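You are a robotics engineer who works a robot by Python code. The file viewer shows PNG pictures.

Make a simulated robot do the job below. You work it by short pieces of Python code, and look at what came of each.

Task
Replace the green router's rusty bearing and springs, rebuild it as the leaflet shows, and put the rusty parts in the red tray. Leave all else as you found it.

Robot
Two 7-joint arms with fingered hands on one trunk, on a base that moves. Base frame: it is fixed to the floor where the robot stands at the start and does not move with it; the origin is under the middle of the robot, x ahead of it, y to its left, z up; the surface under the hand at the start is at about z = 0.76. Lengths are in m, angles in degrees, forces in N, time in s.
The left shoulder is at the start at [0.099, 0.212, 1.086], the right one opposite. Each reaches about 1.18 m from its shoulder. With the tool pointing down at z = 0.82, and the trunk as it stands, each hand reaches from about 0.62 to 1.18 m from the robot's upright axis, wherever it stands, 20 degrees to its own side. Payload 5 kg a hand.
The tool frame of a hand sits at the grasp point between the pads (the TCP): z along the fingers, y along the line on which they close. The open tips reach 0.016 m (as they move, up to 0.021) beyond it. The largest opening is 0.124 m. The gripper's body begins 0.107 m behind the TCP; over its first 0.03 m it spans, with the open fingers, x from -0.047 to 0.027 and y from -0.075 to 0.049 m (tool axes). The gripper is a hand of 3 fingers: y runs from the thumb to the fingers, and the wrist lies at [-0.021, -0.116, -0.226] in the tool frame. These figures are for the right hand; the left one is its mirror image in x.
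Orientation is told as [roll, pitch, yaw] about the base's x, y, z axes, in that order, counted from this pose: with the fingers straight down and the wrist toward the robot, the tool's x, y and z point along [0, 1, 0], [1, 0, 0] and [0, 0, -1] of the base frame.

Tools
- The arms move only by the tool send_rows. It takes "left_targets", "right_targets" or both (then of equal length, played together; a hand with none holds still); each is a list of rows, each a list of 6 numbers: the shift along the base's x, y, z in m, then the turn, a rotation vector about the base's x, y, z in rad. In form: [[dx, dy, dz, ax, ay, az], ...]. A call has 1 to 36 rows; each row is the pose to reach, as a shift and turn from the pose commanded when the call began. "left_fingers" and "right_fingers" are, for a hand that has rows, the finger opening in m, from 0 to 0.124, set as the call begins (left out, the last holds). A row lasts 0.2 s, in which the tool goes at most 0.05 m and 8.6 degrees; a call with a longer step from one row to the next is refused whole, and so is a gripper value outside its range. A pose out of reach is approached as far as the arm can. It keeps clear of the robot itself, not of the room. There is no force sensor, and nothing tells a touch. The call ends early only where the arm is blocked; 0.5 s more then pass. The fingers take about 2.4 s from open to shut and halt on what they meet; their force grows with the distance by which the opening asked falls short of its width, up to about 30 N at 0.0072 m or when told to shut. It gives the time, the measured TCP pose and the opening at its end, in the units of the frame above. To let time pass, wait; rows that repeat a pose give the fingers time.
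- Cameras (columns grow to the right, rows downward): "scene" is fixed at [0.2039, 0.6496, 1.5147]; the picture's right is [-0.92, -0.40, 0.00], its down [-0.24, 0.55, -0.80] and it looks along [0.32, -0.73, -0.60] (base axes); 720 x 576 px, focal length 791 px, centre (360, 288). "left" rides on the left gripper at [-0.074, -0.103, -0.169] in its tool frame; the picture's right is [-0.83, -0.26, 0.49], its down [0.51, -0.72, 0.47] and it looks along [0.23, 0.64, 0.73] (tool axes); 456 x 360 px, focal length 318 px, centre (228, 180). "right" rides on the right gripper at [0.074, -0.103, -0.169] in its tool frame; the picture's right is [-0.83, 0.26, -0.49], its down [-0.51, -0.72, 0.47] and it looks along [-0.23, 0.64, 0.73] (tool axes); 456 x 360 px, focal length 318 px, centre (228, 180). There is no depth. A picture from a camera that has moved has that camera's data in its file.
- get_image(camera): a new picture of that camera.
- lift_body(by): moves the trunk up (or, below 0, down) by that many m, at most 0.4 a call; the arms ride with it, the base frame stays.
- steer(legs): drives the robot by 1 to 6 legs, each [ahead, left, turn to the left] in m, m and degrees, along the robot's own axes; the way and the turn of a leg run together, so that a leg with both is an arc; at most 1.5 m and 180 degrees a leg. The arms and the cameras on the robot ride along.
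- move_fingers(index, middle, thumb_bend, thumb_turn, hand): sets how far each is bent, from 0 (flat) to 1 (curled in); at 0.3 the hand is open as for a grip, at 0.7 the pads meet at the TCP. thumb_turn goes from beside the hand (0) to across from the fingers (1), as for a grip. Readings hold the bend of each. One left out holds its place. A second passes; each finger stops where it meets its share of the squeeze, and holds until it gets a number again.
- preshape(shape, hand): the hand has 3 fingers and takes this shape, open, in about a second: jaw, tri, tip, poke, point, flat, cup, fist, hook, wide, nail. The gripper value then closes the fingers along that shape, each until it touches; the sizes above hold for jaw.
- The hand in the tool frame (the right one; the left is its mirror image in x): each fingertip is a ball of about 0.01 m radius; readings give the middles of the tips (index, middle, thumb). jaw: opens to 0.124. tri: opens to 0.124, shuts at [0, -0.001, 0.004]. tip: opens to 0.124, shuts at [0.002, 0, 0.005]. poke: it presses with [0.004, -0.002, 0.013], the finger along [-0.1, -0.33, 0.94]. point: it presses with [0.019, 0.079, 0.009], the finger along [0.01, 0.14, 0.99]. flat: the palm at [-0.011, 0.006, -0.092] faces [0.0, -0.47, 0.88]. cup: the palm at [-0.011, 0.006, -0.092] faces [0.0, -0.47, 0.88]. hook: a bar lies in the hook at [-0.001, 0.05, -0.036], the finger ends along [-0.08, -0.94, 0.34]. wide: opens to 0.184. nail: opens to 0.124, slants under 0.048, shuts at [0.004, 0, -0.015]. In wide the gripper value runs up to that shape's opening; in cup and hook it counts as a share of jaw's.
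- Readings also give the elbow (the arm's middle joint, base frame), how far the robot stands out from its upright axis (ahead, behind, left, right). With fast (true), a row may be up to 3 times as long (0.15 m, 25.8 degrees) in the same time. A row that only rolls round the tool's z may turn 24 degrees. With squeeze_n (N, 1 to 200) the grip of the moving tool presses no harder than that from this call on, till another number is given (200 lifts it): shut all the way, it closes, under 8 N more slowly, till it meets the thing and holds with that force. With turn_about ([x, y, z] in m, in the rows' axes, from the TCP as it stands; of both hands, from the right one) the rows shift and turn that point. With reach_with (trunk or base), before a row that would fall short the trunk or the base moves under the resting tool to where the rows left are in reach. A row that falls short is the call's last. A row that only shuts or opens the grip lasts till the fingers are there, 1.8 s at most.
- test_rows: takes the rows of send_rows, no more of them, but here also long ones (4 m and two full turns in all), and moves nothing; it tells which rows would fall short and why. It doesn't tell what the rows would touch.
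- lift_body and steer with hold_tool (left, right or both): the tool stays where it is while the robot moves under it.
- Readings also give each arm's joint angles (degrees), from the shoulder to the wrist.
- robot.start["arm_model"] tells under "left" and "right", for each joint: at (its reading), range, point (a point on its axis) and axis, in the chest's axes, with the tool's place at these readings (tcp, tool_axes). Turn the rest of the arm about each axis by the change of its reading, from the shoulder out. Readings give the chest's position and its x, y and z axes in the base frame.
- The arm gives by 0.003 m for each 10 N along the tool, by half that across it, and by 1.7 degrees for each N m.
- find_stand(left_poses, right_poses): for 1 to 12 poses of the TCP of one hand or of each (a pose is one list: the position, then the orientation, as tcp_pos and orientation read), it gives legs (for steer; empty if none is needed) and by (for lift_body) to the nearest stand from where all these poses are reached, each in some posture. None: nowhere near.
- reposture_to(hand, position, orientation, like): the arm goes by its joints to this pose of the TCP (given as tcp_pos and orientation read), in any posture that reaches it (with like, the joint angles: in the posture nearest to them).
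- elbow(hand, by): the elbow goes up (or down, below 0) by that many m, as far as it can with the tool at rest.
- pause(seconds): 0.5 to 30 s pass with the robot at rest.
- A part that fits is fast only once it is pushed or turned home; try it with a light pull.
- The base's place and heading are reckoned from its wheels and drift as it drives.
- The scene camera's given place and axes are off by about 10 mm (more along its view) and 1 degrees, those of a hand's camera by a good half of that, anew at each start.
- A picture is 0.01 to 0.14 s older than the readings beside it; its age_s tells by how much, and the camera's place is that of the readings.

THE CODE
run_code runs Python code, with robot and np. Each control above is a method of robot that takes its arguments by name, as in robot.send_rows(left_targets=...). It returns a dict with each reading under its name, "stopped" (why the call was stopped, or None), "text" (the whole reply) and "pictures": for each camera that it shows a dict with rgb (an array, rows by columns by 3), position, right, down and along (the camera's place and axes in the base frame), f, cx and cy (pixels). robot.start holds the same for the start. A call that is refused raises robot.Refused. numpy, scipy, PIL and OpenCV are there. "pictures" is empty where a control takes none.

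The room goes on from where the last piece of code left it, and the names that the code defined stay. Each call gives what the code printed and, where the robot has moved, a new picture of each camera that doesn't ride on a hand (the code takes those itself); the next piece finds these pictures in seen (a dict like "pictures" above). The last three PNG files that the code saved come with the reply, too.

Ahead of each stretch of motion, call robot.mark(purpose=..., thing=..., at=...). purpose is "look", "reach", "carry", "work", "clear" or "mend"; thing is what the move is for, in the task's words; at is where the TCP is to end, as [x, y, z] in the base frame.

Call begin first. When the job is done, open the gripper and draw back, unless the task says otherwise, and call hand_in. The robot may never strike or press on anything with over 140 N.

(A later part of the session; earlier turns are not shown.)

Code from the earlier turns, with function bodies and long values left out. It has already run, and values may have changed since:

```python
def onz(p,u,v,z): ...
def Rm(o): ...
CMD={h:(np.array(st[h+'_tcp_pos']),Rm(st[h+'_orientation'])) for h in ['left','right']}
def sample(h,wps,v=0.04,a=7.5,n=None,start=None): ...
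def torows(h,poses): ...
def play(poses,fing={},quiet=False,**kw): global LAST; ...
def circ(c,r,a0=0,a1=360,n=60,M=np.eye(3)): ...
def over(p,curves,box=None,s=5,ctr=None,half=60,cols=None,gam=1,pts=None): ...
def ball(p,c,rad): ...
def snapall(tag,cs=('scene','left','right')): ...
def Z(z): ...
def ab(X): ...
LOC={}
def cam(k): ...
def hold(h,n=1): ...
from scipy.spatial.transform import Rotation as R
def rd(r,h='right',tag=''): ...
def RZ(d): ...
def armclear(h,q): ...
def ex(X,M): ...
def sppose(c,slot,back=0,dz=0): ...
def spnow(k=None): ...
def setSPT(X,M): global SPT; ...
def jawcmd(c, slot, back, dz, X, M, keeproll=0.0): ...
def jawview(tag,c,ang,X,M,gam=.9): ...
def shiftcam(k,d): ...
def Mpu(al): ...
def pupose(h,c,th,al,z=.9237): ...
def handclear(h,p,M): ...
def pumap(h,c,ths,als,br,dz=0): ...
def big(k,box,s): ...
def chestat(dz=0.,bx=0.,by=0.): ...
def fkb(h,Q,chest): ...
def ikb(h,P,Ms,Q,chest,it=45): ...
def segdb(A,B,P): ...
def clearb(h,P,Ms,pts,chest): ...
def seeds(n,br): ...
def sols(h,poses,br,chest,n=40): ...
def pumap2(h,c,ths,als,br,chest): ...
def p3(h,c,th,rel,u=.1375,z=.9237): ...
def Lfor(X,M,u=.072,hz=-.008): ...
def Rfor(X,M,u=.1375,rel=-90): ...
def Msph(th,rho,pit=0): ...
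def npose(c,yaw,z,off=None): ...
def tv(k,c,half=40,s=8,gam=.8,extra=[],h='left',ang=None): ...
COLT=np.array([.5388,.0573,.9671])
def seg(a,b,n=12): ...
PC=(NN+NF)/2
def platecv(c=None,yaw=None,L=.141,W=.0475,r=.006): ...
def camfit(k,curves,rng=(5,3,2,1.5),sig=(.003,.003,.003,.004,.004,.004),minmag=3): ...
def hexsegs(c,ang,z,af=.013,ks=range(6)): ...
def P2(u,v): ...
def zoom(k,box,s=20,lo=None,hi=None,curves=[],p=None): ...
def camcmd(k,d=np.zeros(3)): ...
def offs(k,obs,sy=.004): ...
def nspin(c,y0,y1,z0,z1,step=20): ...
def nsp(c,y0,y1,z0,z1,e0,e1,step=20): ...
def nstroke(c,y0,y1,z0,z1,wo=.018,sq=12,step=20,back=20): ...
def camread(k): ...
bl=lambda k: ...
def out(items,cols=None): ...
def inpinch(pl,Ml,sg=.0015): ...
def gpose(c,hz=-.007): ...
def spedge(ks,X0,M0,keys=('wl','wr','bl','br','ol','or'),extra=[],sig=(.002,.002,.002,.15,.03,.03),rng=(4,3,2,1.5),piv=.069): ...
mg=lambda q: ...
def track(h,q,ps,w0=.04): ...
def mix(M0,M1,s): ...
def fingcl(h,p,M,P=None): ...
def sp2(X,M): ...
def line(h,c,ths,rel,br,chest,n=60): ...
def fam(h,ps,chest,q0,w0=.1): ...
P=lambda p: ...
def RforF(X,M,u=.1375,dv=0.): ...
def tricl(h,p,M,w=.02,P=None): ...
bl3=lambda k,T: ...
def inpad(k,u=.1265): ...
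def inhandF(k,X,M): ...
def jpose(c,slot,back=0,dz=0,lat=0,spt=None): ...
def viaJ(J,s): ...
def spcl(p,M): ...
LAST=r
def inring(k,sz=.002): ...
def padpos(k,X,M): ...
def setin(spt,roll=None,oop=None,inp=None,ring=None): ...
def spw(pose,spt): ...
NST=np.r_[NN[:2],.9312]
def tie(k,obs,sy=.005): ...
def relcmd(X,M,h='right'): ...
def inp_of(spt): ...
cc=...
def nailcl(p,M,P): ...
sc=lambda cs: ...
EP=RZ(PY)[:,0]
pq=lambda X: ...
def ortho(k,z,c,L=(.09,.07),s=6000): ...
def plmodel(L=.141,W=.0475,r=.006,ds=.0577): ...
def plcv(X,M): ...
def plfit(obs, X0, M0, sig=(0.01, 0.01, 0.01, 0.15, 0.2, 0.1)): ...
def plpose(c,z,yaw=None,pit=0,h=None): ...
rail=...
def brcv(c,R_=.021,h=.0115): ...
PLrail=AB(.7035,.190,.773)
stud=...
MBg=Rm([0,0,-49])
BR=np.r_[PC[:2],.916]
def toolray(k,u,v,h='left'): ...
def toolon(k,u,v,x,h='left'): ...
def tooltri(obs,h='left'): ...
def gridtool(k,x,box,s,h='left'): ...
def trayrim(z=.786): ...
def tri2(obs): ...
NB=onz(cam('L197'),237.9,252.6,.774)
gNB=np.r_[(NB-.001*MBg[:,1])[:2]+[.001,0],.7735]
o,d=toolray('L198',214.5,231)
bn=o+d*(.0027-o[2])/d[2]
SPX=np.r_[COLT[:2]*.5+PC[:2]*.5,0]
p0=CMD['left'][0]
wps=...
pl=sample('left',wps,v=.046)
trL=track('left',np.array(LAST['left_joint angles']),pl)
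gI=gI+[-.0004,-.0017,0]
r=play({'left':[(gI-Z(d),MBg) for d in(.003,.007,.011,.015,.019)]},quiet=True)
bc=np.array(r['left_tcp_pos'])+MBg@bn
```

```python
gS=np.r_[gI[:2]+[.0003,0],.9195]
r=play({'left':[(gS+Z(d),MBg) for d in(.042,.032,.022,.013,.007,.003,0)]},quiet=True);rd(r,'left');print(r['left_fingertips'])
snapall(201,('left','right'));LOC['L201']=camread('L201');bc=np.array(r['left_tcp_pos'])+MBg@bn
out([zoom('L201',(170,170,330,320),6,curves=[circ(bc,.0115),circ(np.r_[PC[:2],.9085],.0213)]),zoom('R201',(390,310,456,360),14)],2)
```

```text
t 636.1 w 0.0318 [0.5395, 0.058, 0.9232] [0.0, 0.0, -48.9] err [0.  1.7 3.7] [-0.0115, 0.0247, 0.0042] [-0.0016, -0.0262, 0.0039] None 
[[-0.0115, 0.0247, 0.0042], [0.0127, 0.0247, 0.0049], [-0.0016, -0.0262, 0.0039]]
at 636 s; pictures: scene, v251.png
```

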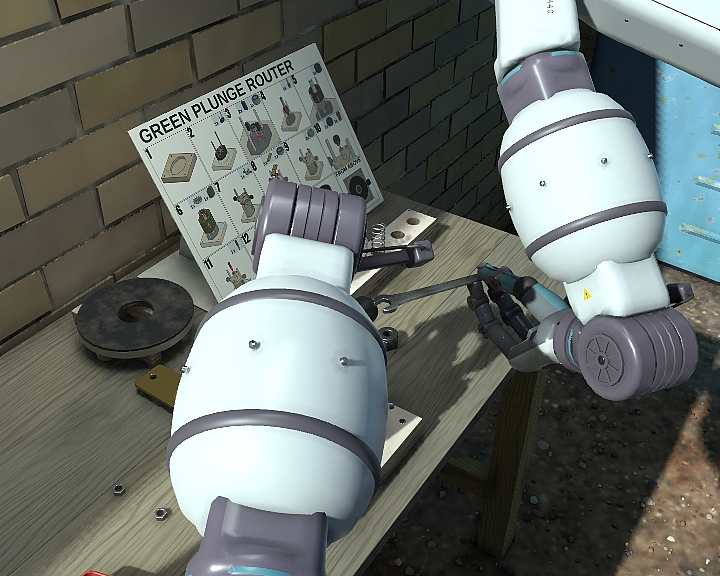

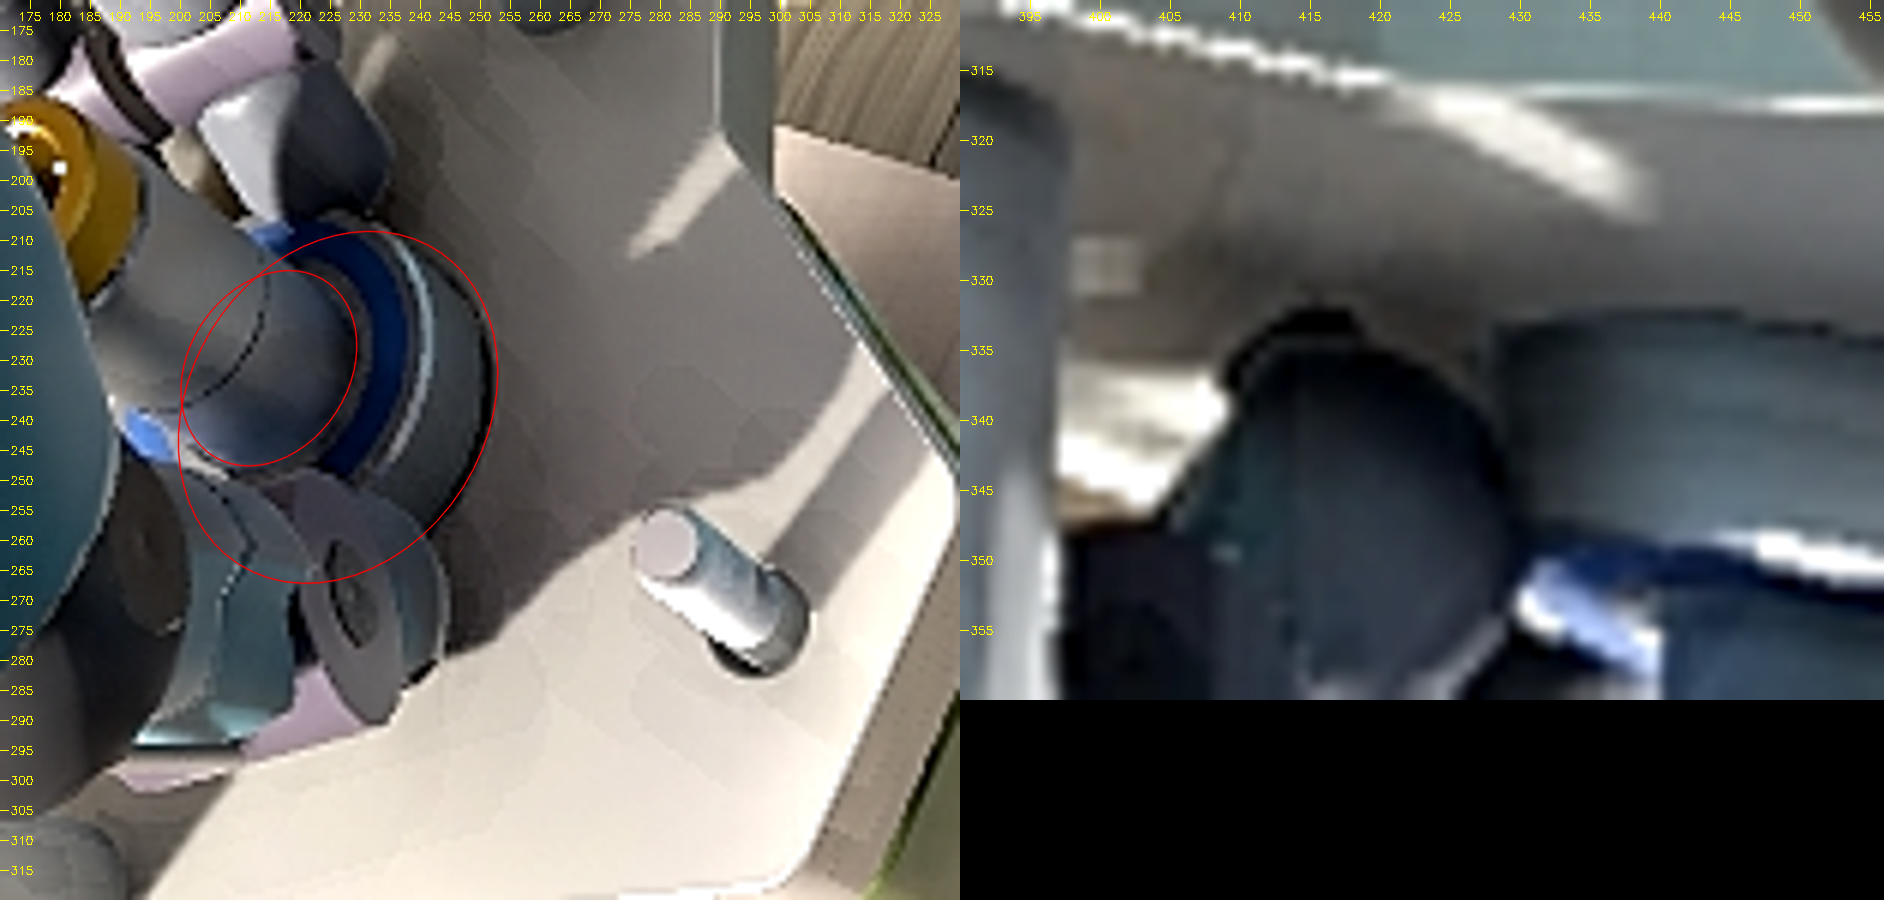

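```python
robot.mark(purpose='work',thing='new bearing (let it into the seat and push it home)',at=[float(gS[0]),float(gS[1]),.928])
r=play({'left':hold('left')+[(gS+Z(d),MBg) for d in(.006,.016)]},{'left':.046},quiet=True);rd(r,'left');print(r['left_fingertips'])
snapall(202,('left','right'));LOC['L202']=camread('L202')
out([zoom('L202',(170,170,330,320),6,curves=brcv(BR,.0205,.0075)),zoom('R202',(390,310,456,360),14),zoom('L185',(170,170,330,320),6),zoom('R184',(390,310,456,360),14)],2)
```

```text
t 638.0 w 0.0441 [0.5379, 0.0574, 0.9377] [0.1, 0.0, -48.9] err [-1.6  1.1  2.2] [-0.0128, 0.0329, 0.005] [0.0001, -0.0339, 0.0039] None 
[[-0.0128, 0.0329, 0.005], [0.0131, 0.033, 0.0054], [0.0001, -0.0339, 0.0039]]
at 638 s; pictures: scene, v252.png
```

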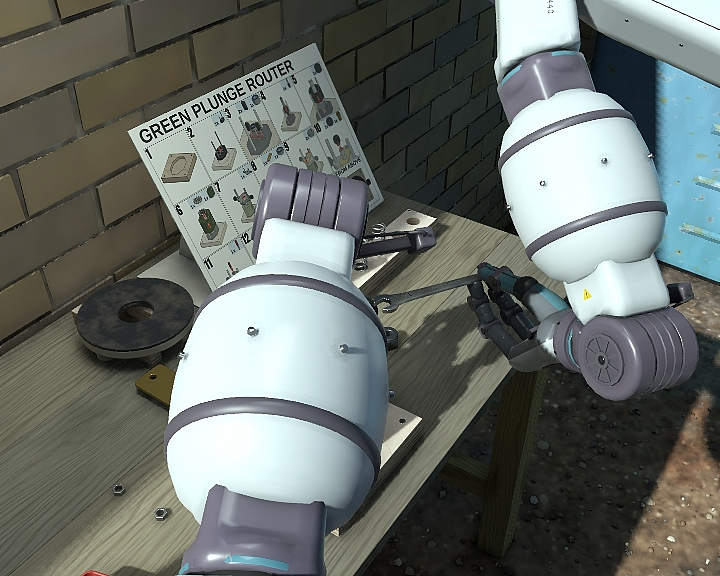

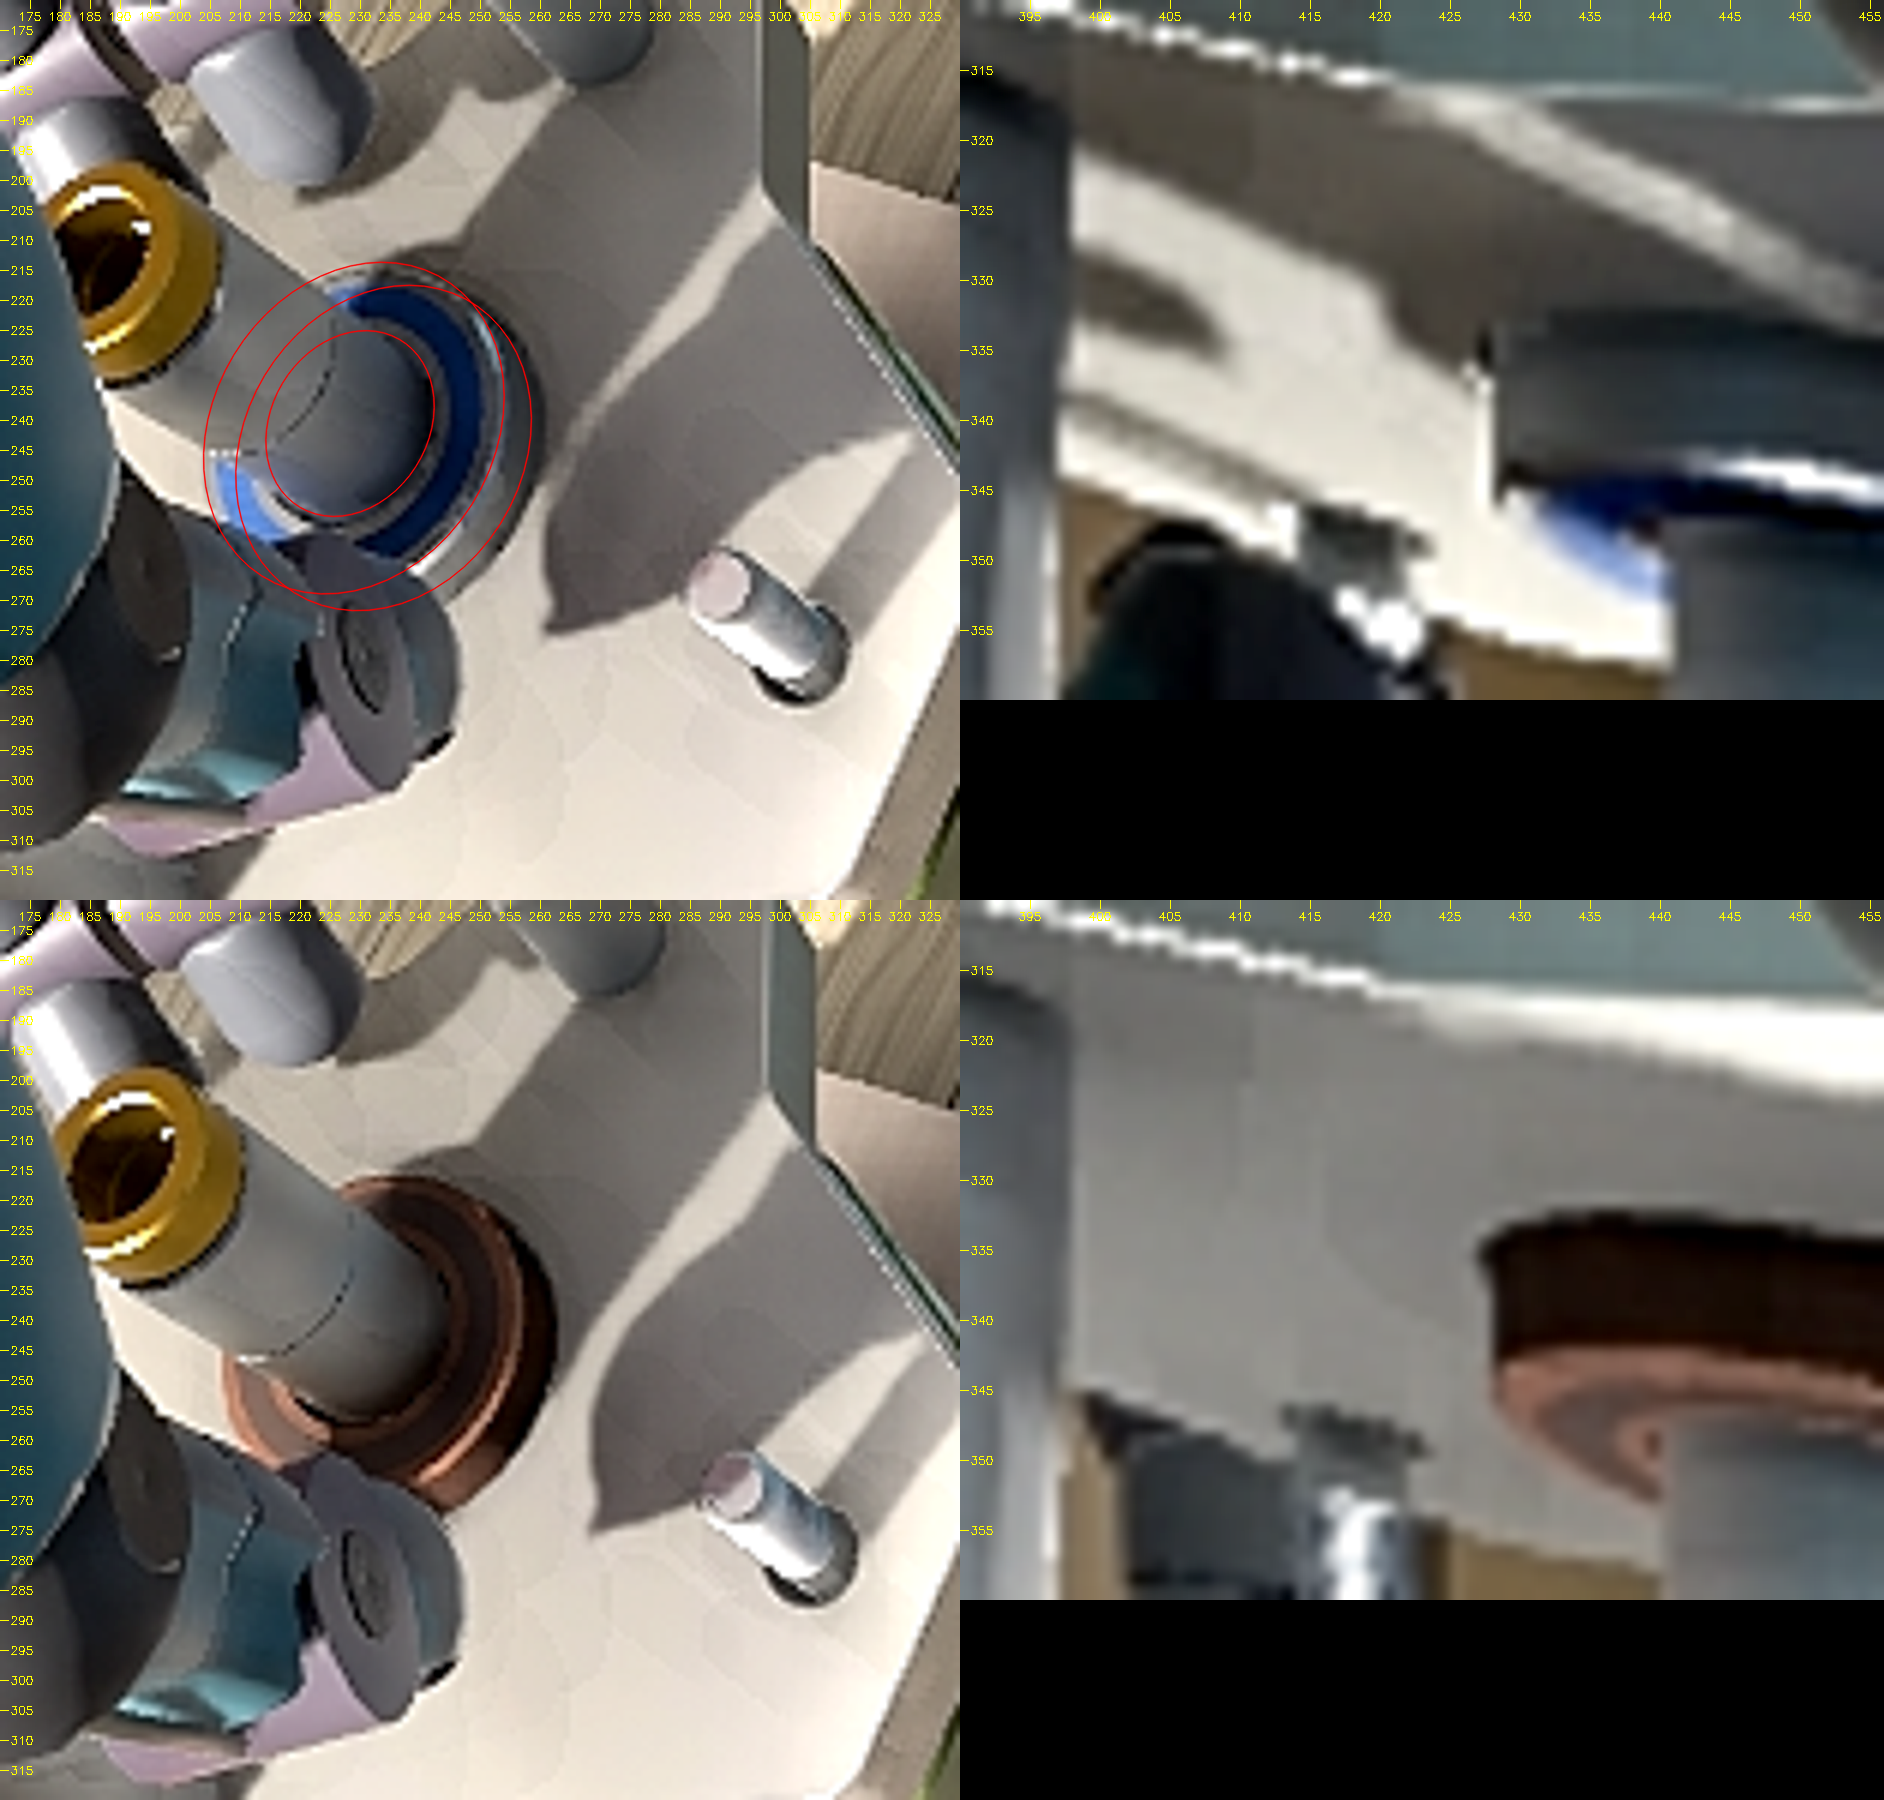

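```python
r=play({'left':hold('left')},{'left':.021},quiet=True);rd(r,'left')
r=play({'left':[(np.r_[gS[:2],z],MBg) for z in(.930,.926,.9232,.9232)]},quiet=True);rd(r,'left');print(r['left_fingertips'])
snapall(203,('left','right'));LOC['L203']=camread('L203')
out([zoom('L203',(170,170,330,320),6),zoom('R203',(390,310,456,360),14)],2)
```

```text
t 639.3 w 0.0215 [0.5374, 0.0572, 0.9378] [0.0, 0.0, -48.9] err [-2.1  0.9  2.3] [-0.0122, 0.0172, 0.0038] [-0.0004, -0.0172, 0.0022] None 
 t 640.3 w 0.022 [0.5381, 0.0551, 0.9302] [0.1, -0.4, -49.0] err [-1.4 -1.2  7. ] [-0.0118, 0.02, 0.0045] [-0.0004, -0.0221, 0.0031] None 
[[-0.0118, 0.02, 0.0045], [0.0123, 0.0189, 0.0037], [-0.0004, -0.0221, 0.0031]]
at 640 s; pictures: scene, v253.png
```

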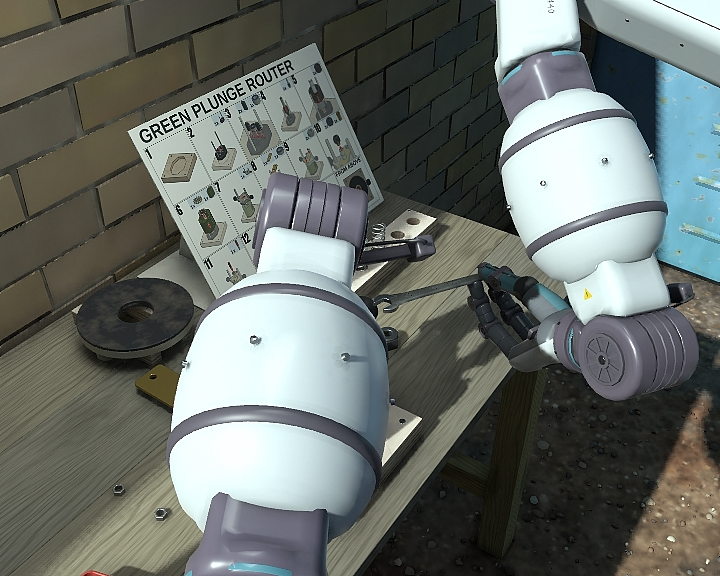

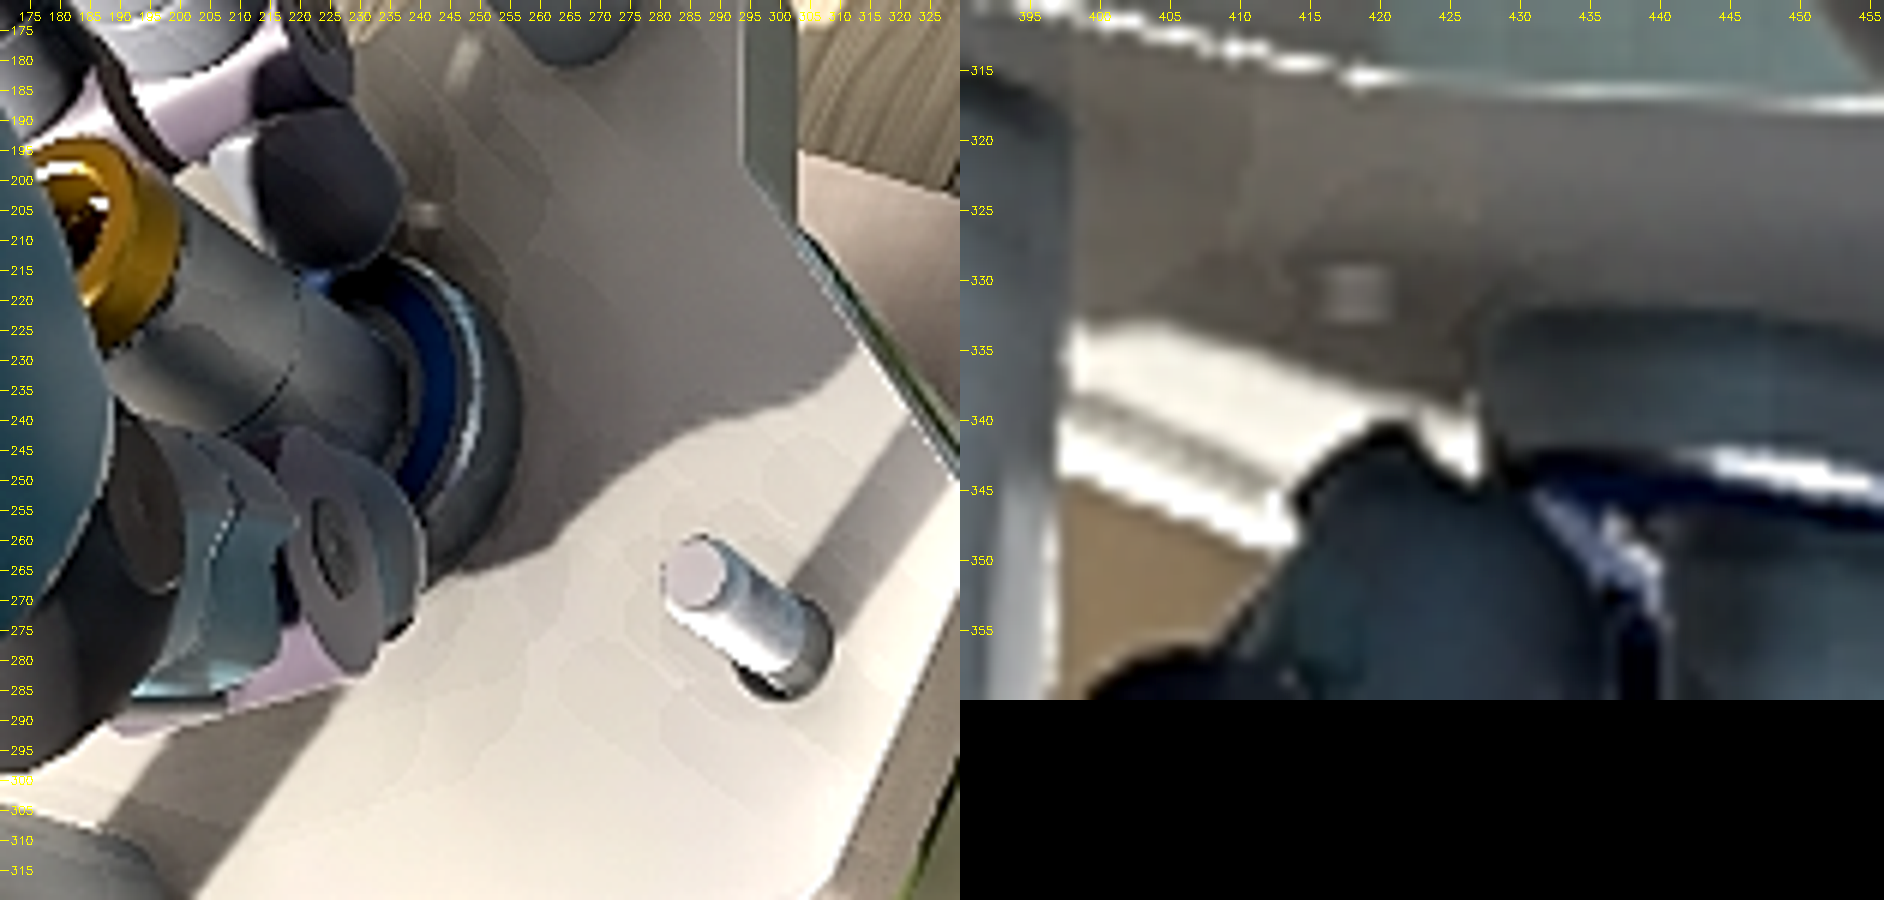

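```python
o4=[('L184','n',130+698/3,90+357/3),('L184','c',130+490/3,90+463/3),('L184',0,130+697/3,90+267/3),('L184',0,130+795/3,90+410/3),('L184',0,130+247/3,90+510/3),('L184',0,130+450/3,90+387/3),('L184',0,130+600/3,90+516/3)]
Xr,Mr_=plfit(o4,PLrail,RZ(-10.3),sig=(.01,.01,.0003,.002,.002,.1));print(ab(Xr))
yr=R.from_matrix(Mr_).as_euler('xyz',degrees=True)[2]
MP2=Rm([0,0,yr-90]);gP3=np.r_[(Xr+.041*RZ(yr)[:,0])[:2],.7735]
p0=CMD['left'][0]
wps=[(p0+Z(.02),MBg,.02),(np.r_[p0[:2],1.02],MBg),(np.r_[.585,.058,1.035],Rm([0,0,-56])),(np.r_[.68,.06,.99],Rm([0,0,-78])),(gP3+[-.012,0,.09],MP2),(gP3+Z(.025),MP2,.03)]
pl=sample('left',wps,v=.046,a=8)
trL=track('left',np.array(LAST['left_joint angles']),pl)
print([round(tricl('left',*p,w=.06,P=np.r_[cc,stud]),3) for p in pl],[round(armclear('left',q),3) for q,e in trL])
r=robot.test_rows(left_targets=torows('left',pl));print(r['text'].split('fingertips at')[0][:200])
if 'every row' in r['text'] and min(tricl('left',*p,w=.06,P=np.r_[cc,stud]) for p in pl)>.004:
    robot.mark(purpose='reach',thing='brass plate',at=[float(x) for x in gP3])
    r=play({'left':pl},{'left':.06},quiet=True,squeeze_n=200);rd(r,'left');print(r['left_fingertips'])
    snapall(204);LOC['L204']=camread('L204')
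    T=np.array(r['left_tcp_pos'])+np.array(r['left_fingertips'])@MP2.T
    out([over(cam('L204'),plcv(Xr,Mr_)+rail+[ball(cam('L204'),t,.01) for t in T],box=(130,90,456,340),s=4),zoom('S204',(285,330,340,380),13),zoom('S183',(285,330,340,380),13)],2)
```

```text
res [ 0.4  0.5 -0.1 -1.  -2.1 -0.7 -2.  -2.5 -2.9] sd [0.0002 0.0003 0.0003 0.002  0.002  0.0063]
X [0.7255 0.0601 0.7734] rel PC [ 183.9   32.4 -147.3] roll,pitch,yaw [ -0.1  -0.  -10.2]
[0.7031 0.1889 0.7734]
[np.float64(0.009), np.float64(0.015), np.float64(0.015), np.float64(0.017), np.float64(0.03), np.float64(0.061), np.float64(0.086), np.float64(0.089), np.float64(0.105), np.float64(0.122), np.float64(0.127), np.float64(0.132), np.float64(0.135)] [np.float64(0.024), np.float64(0.044), np.float64(0.08), np.float64(0.108), np.float64(0.115), np.float64(0.125), np.float64(0.139), np.float64(0.118), np.float64(0.108), np.float64(0.1), np.float64(0.088), np.float64(0.076), np.float64(0.068)]
every row is in reach
left 
 t 643.4 w 0.0592 [0.7646, 0.0543, 0.8011] [-0.1, 0.0, -100.2] err [-1.3  1.5  2.6] [-0.0122, 0.0391, 0.0041] [0.0001, -0.0412, 0.0041] None 
[[-0.0122, 0.0391, 0.0041], [0.0124, 0.04, 0.0056], [0.0001, -0.0412, 0.0041]]
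at 643 s; pictures: scene, v254.png
```

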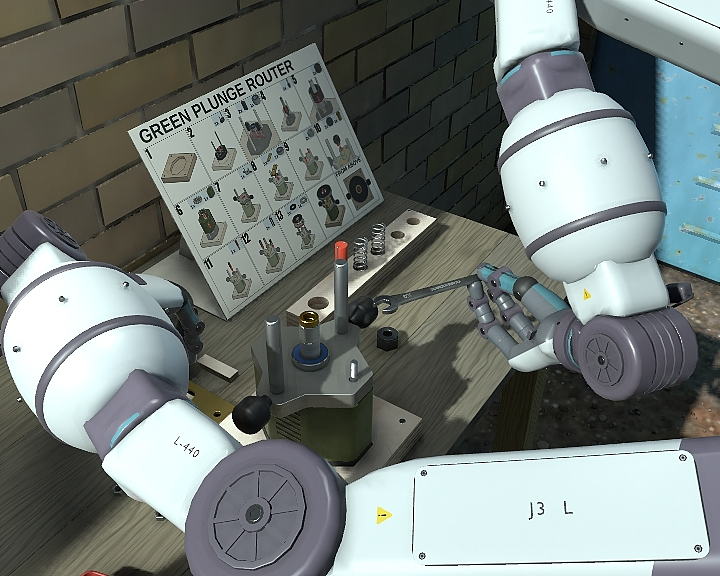

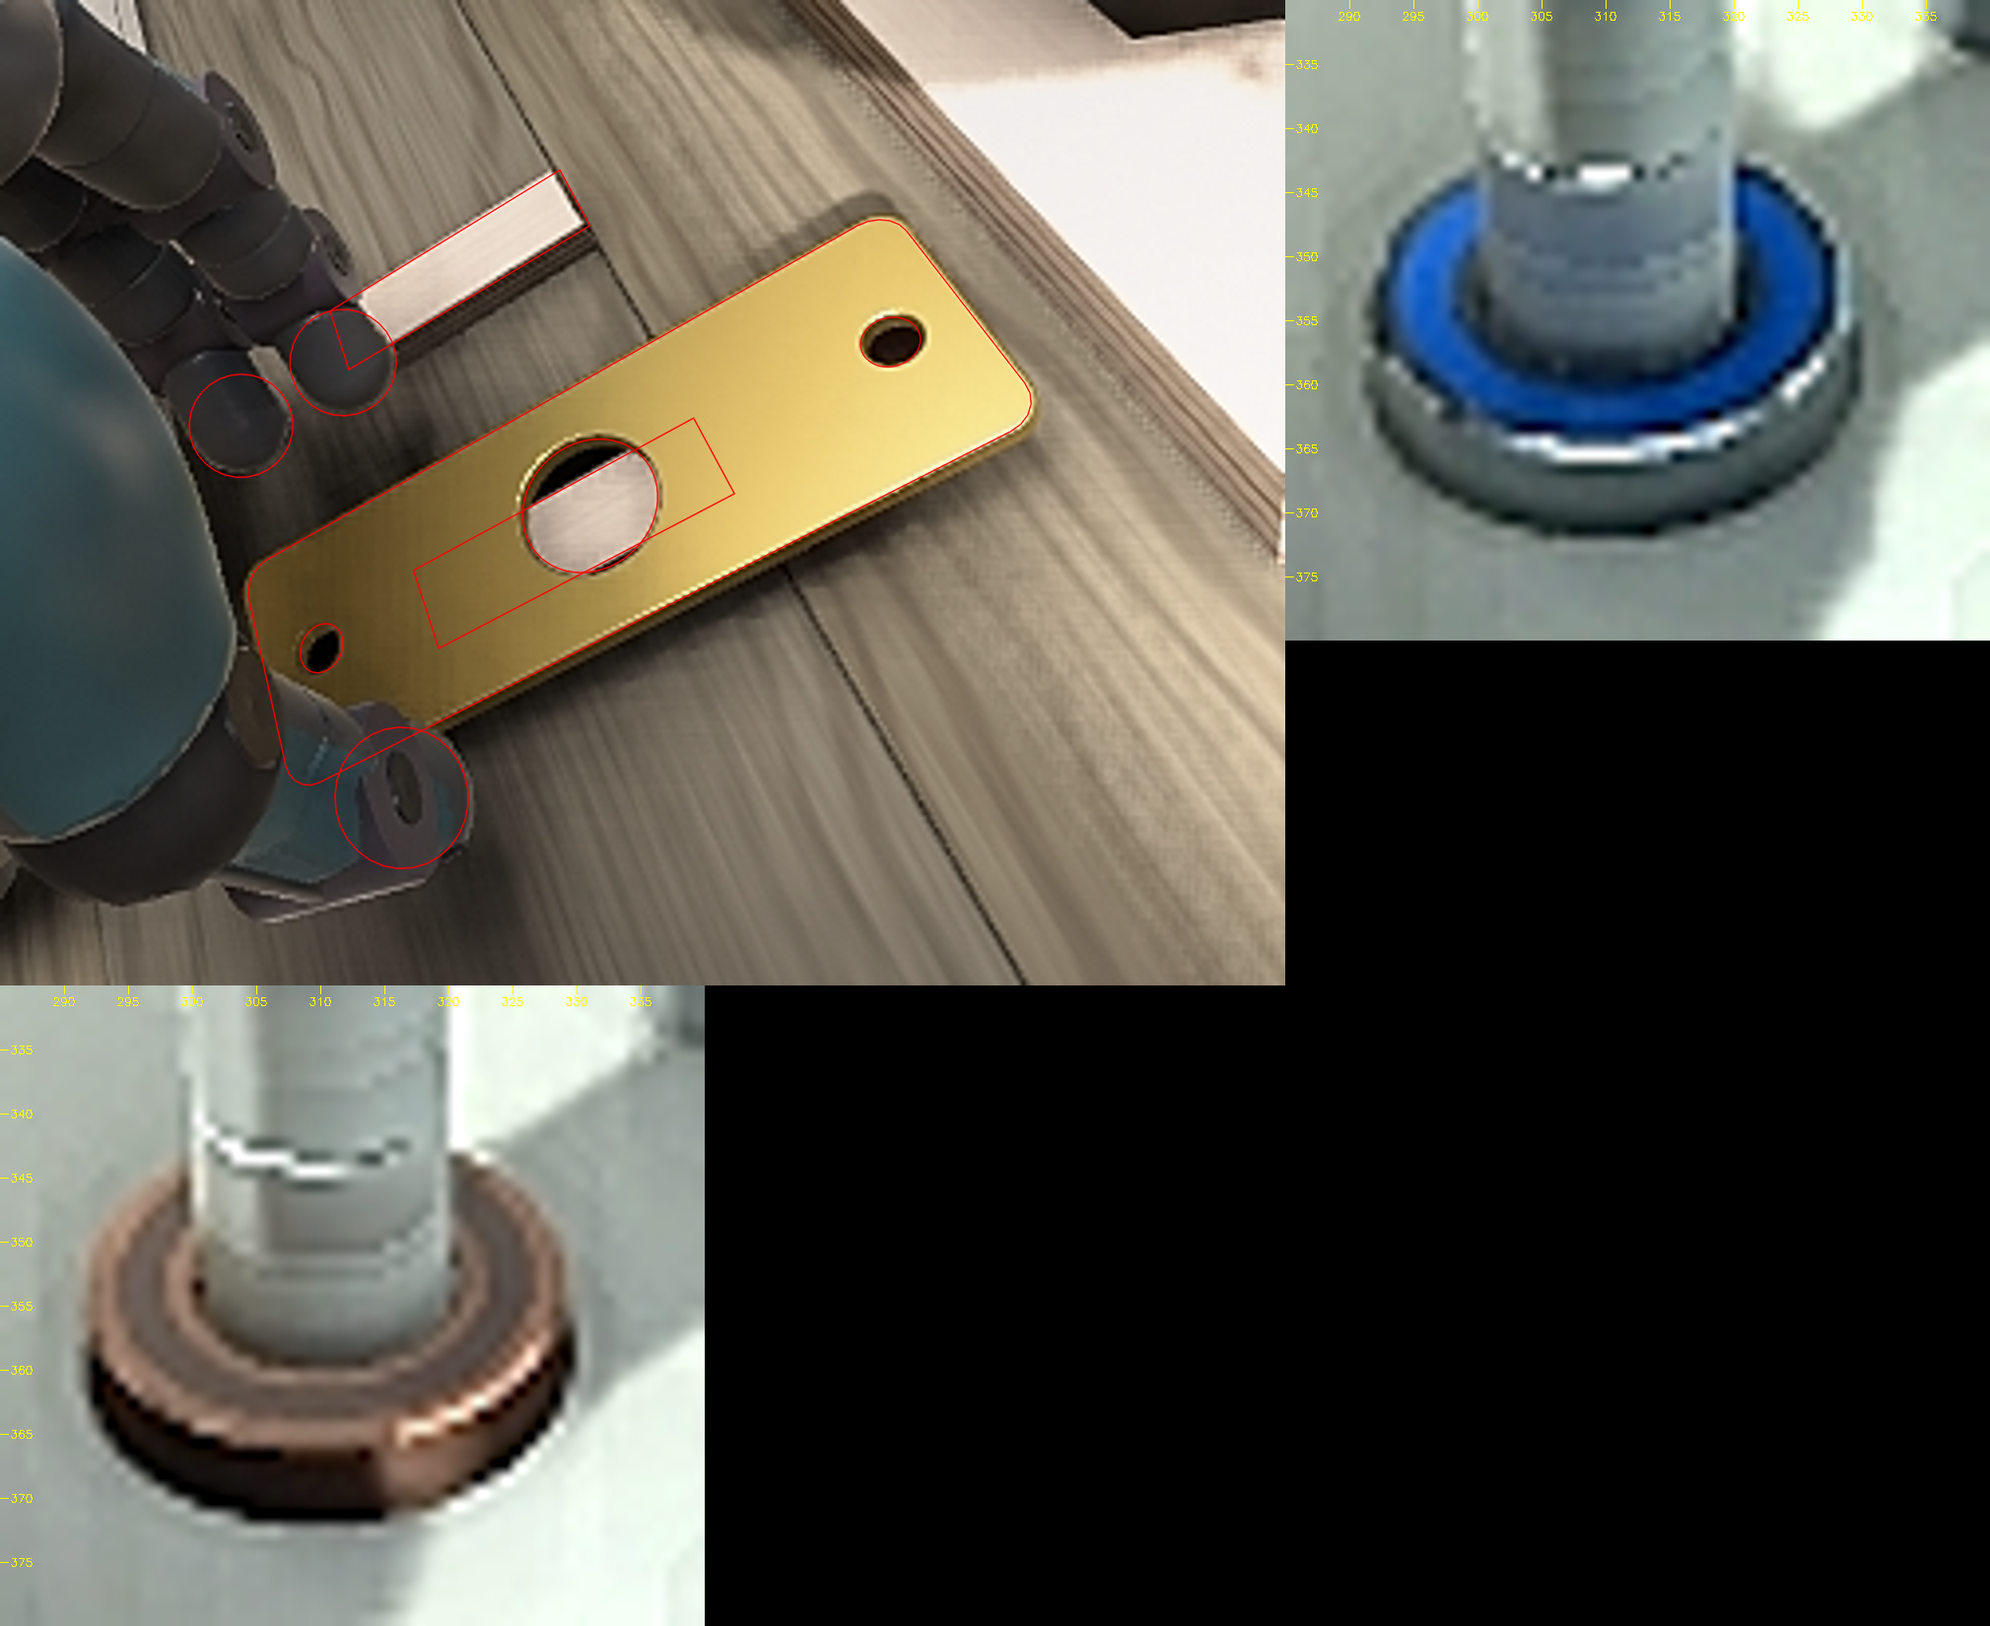

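```python
gP3=gP3+[0,-.001,0];gP3[2]=.7733
r=play({'left':[(gP3+Z(d),MP2) for d in(.012,.004,0)]},quiet=True);rd(r,'left')
r=play({'left':hold('left',5)},{'left':0.},quiet=True,squeeze_n=26);rd(r,'left');print(r['left_fingertips'])
snapall(205,('left',));LOC['L205']=camread('L205')
out([zoom('L205',(160,105,410,290),7,curves=plcv(Xr,Mr_))],1)
```

```text
t 644.2 w 0.0592 [0.7631, 0.0508, 0.775] [0.0, 0.0, -100.2] err [-2.8 -1.   1.7] [-0.0122, 0.0391, 0.0041] [0.0001, -0.0412, 0.0041] None 
 t 645.7 w 0.0407 [0.7637, 0.0529, 0.7769] [0.0, 0.1, -100.2] err [-2.2  1.1  3.6] [-0.0126, 0.0299, 0.0049] [0.0003, -0.0327, 0.0029] None 
[[-0.0126, 0.0299, 0.0049], [0.0128, 0.0305, 0.0048], [0.0003, -0.0327, 0.0029]]
at 646 s; pictures: scene, v255.png
```

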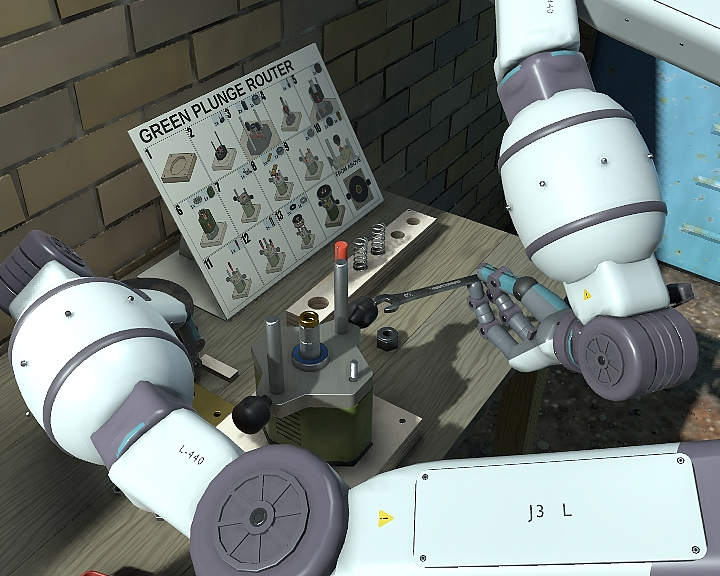

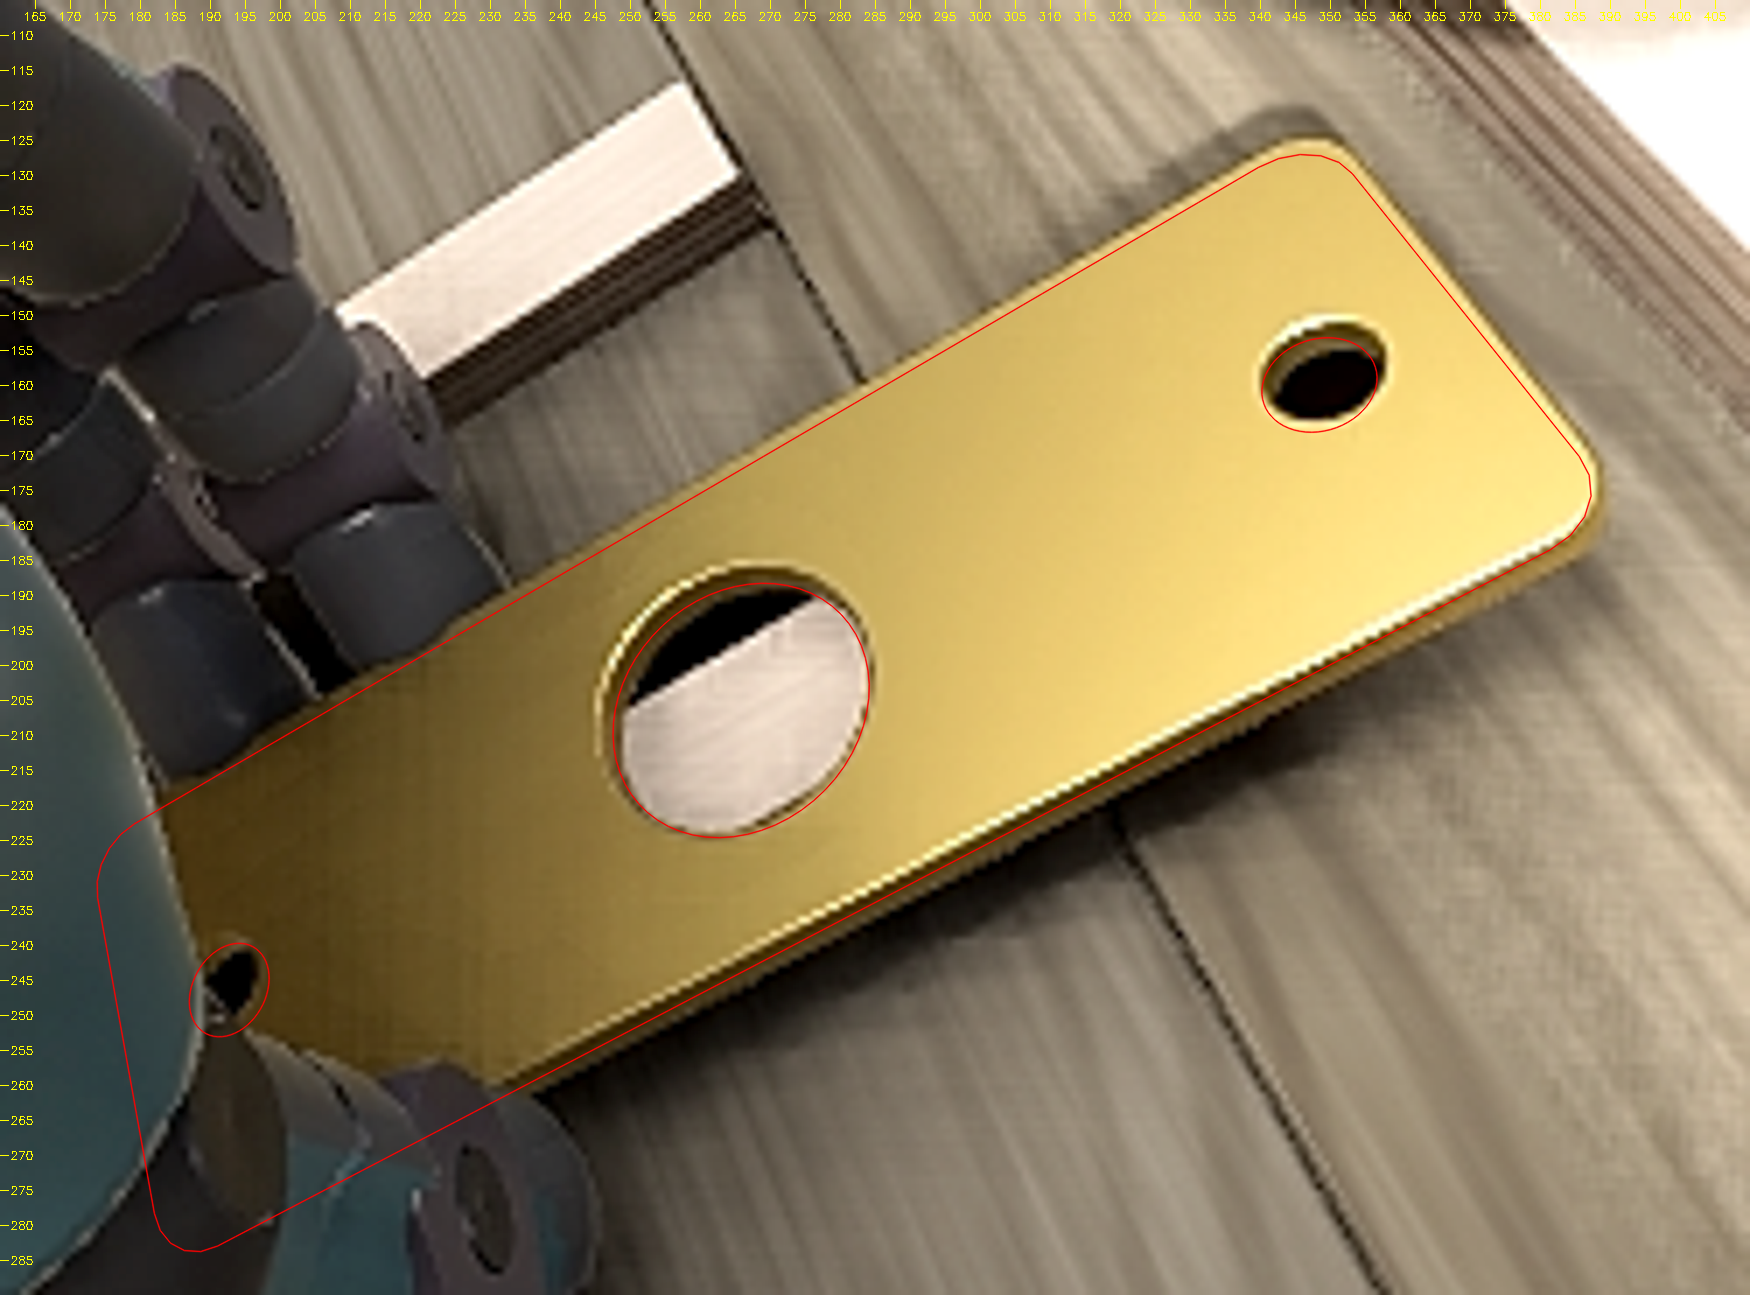

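```python
Mlean=R.from_rotvec(np.radians(4.5)*RZ(yr)[:,1]).as_matrix()@MP2
robot.mark(purpose='carry',thing='brass plate onto the router',at=[float(x) for x in np.r_[(PC+.041*EP)[:2],.924]])
r=play({'left':[(gP3+Z(.005)-.0005*EP,mix(MP2,Mlean,.4)),(gP3+Z(.015)-.002*EP,Mlean),(gP3+Z(.035)-.003*EP,Mlean)]},quiet=True);rd(r,'left');print(r['left_fingertips'])
snapall(206,('left',));LOC['L206']=camread('L206')
out([zoom('L206',(160,105,410,290),7)],1)
```

```text
t 646.9 w 0.0401 [0.7597, 0.0541, 0.8106] [-4.5, 0.0, -100.2] err [-3.2  1.8  2.3] [-0.0126, 0.0299, 0.0049] [0.0, -0.0344, 0.0037] None 
[[-0.0126, 0.0299, 0.0049], [0.0128, 0.0305, 0.0048], [0.0, -0.0344, 0.0037]]
at 647 s; pictures: scene, v256.png
```

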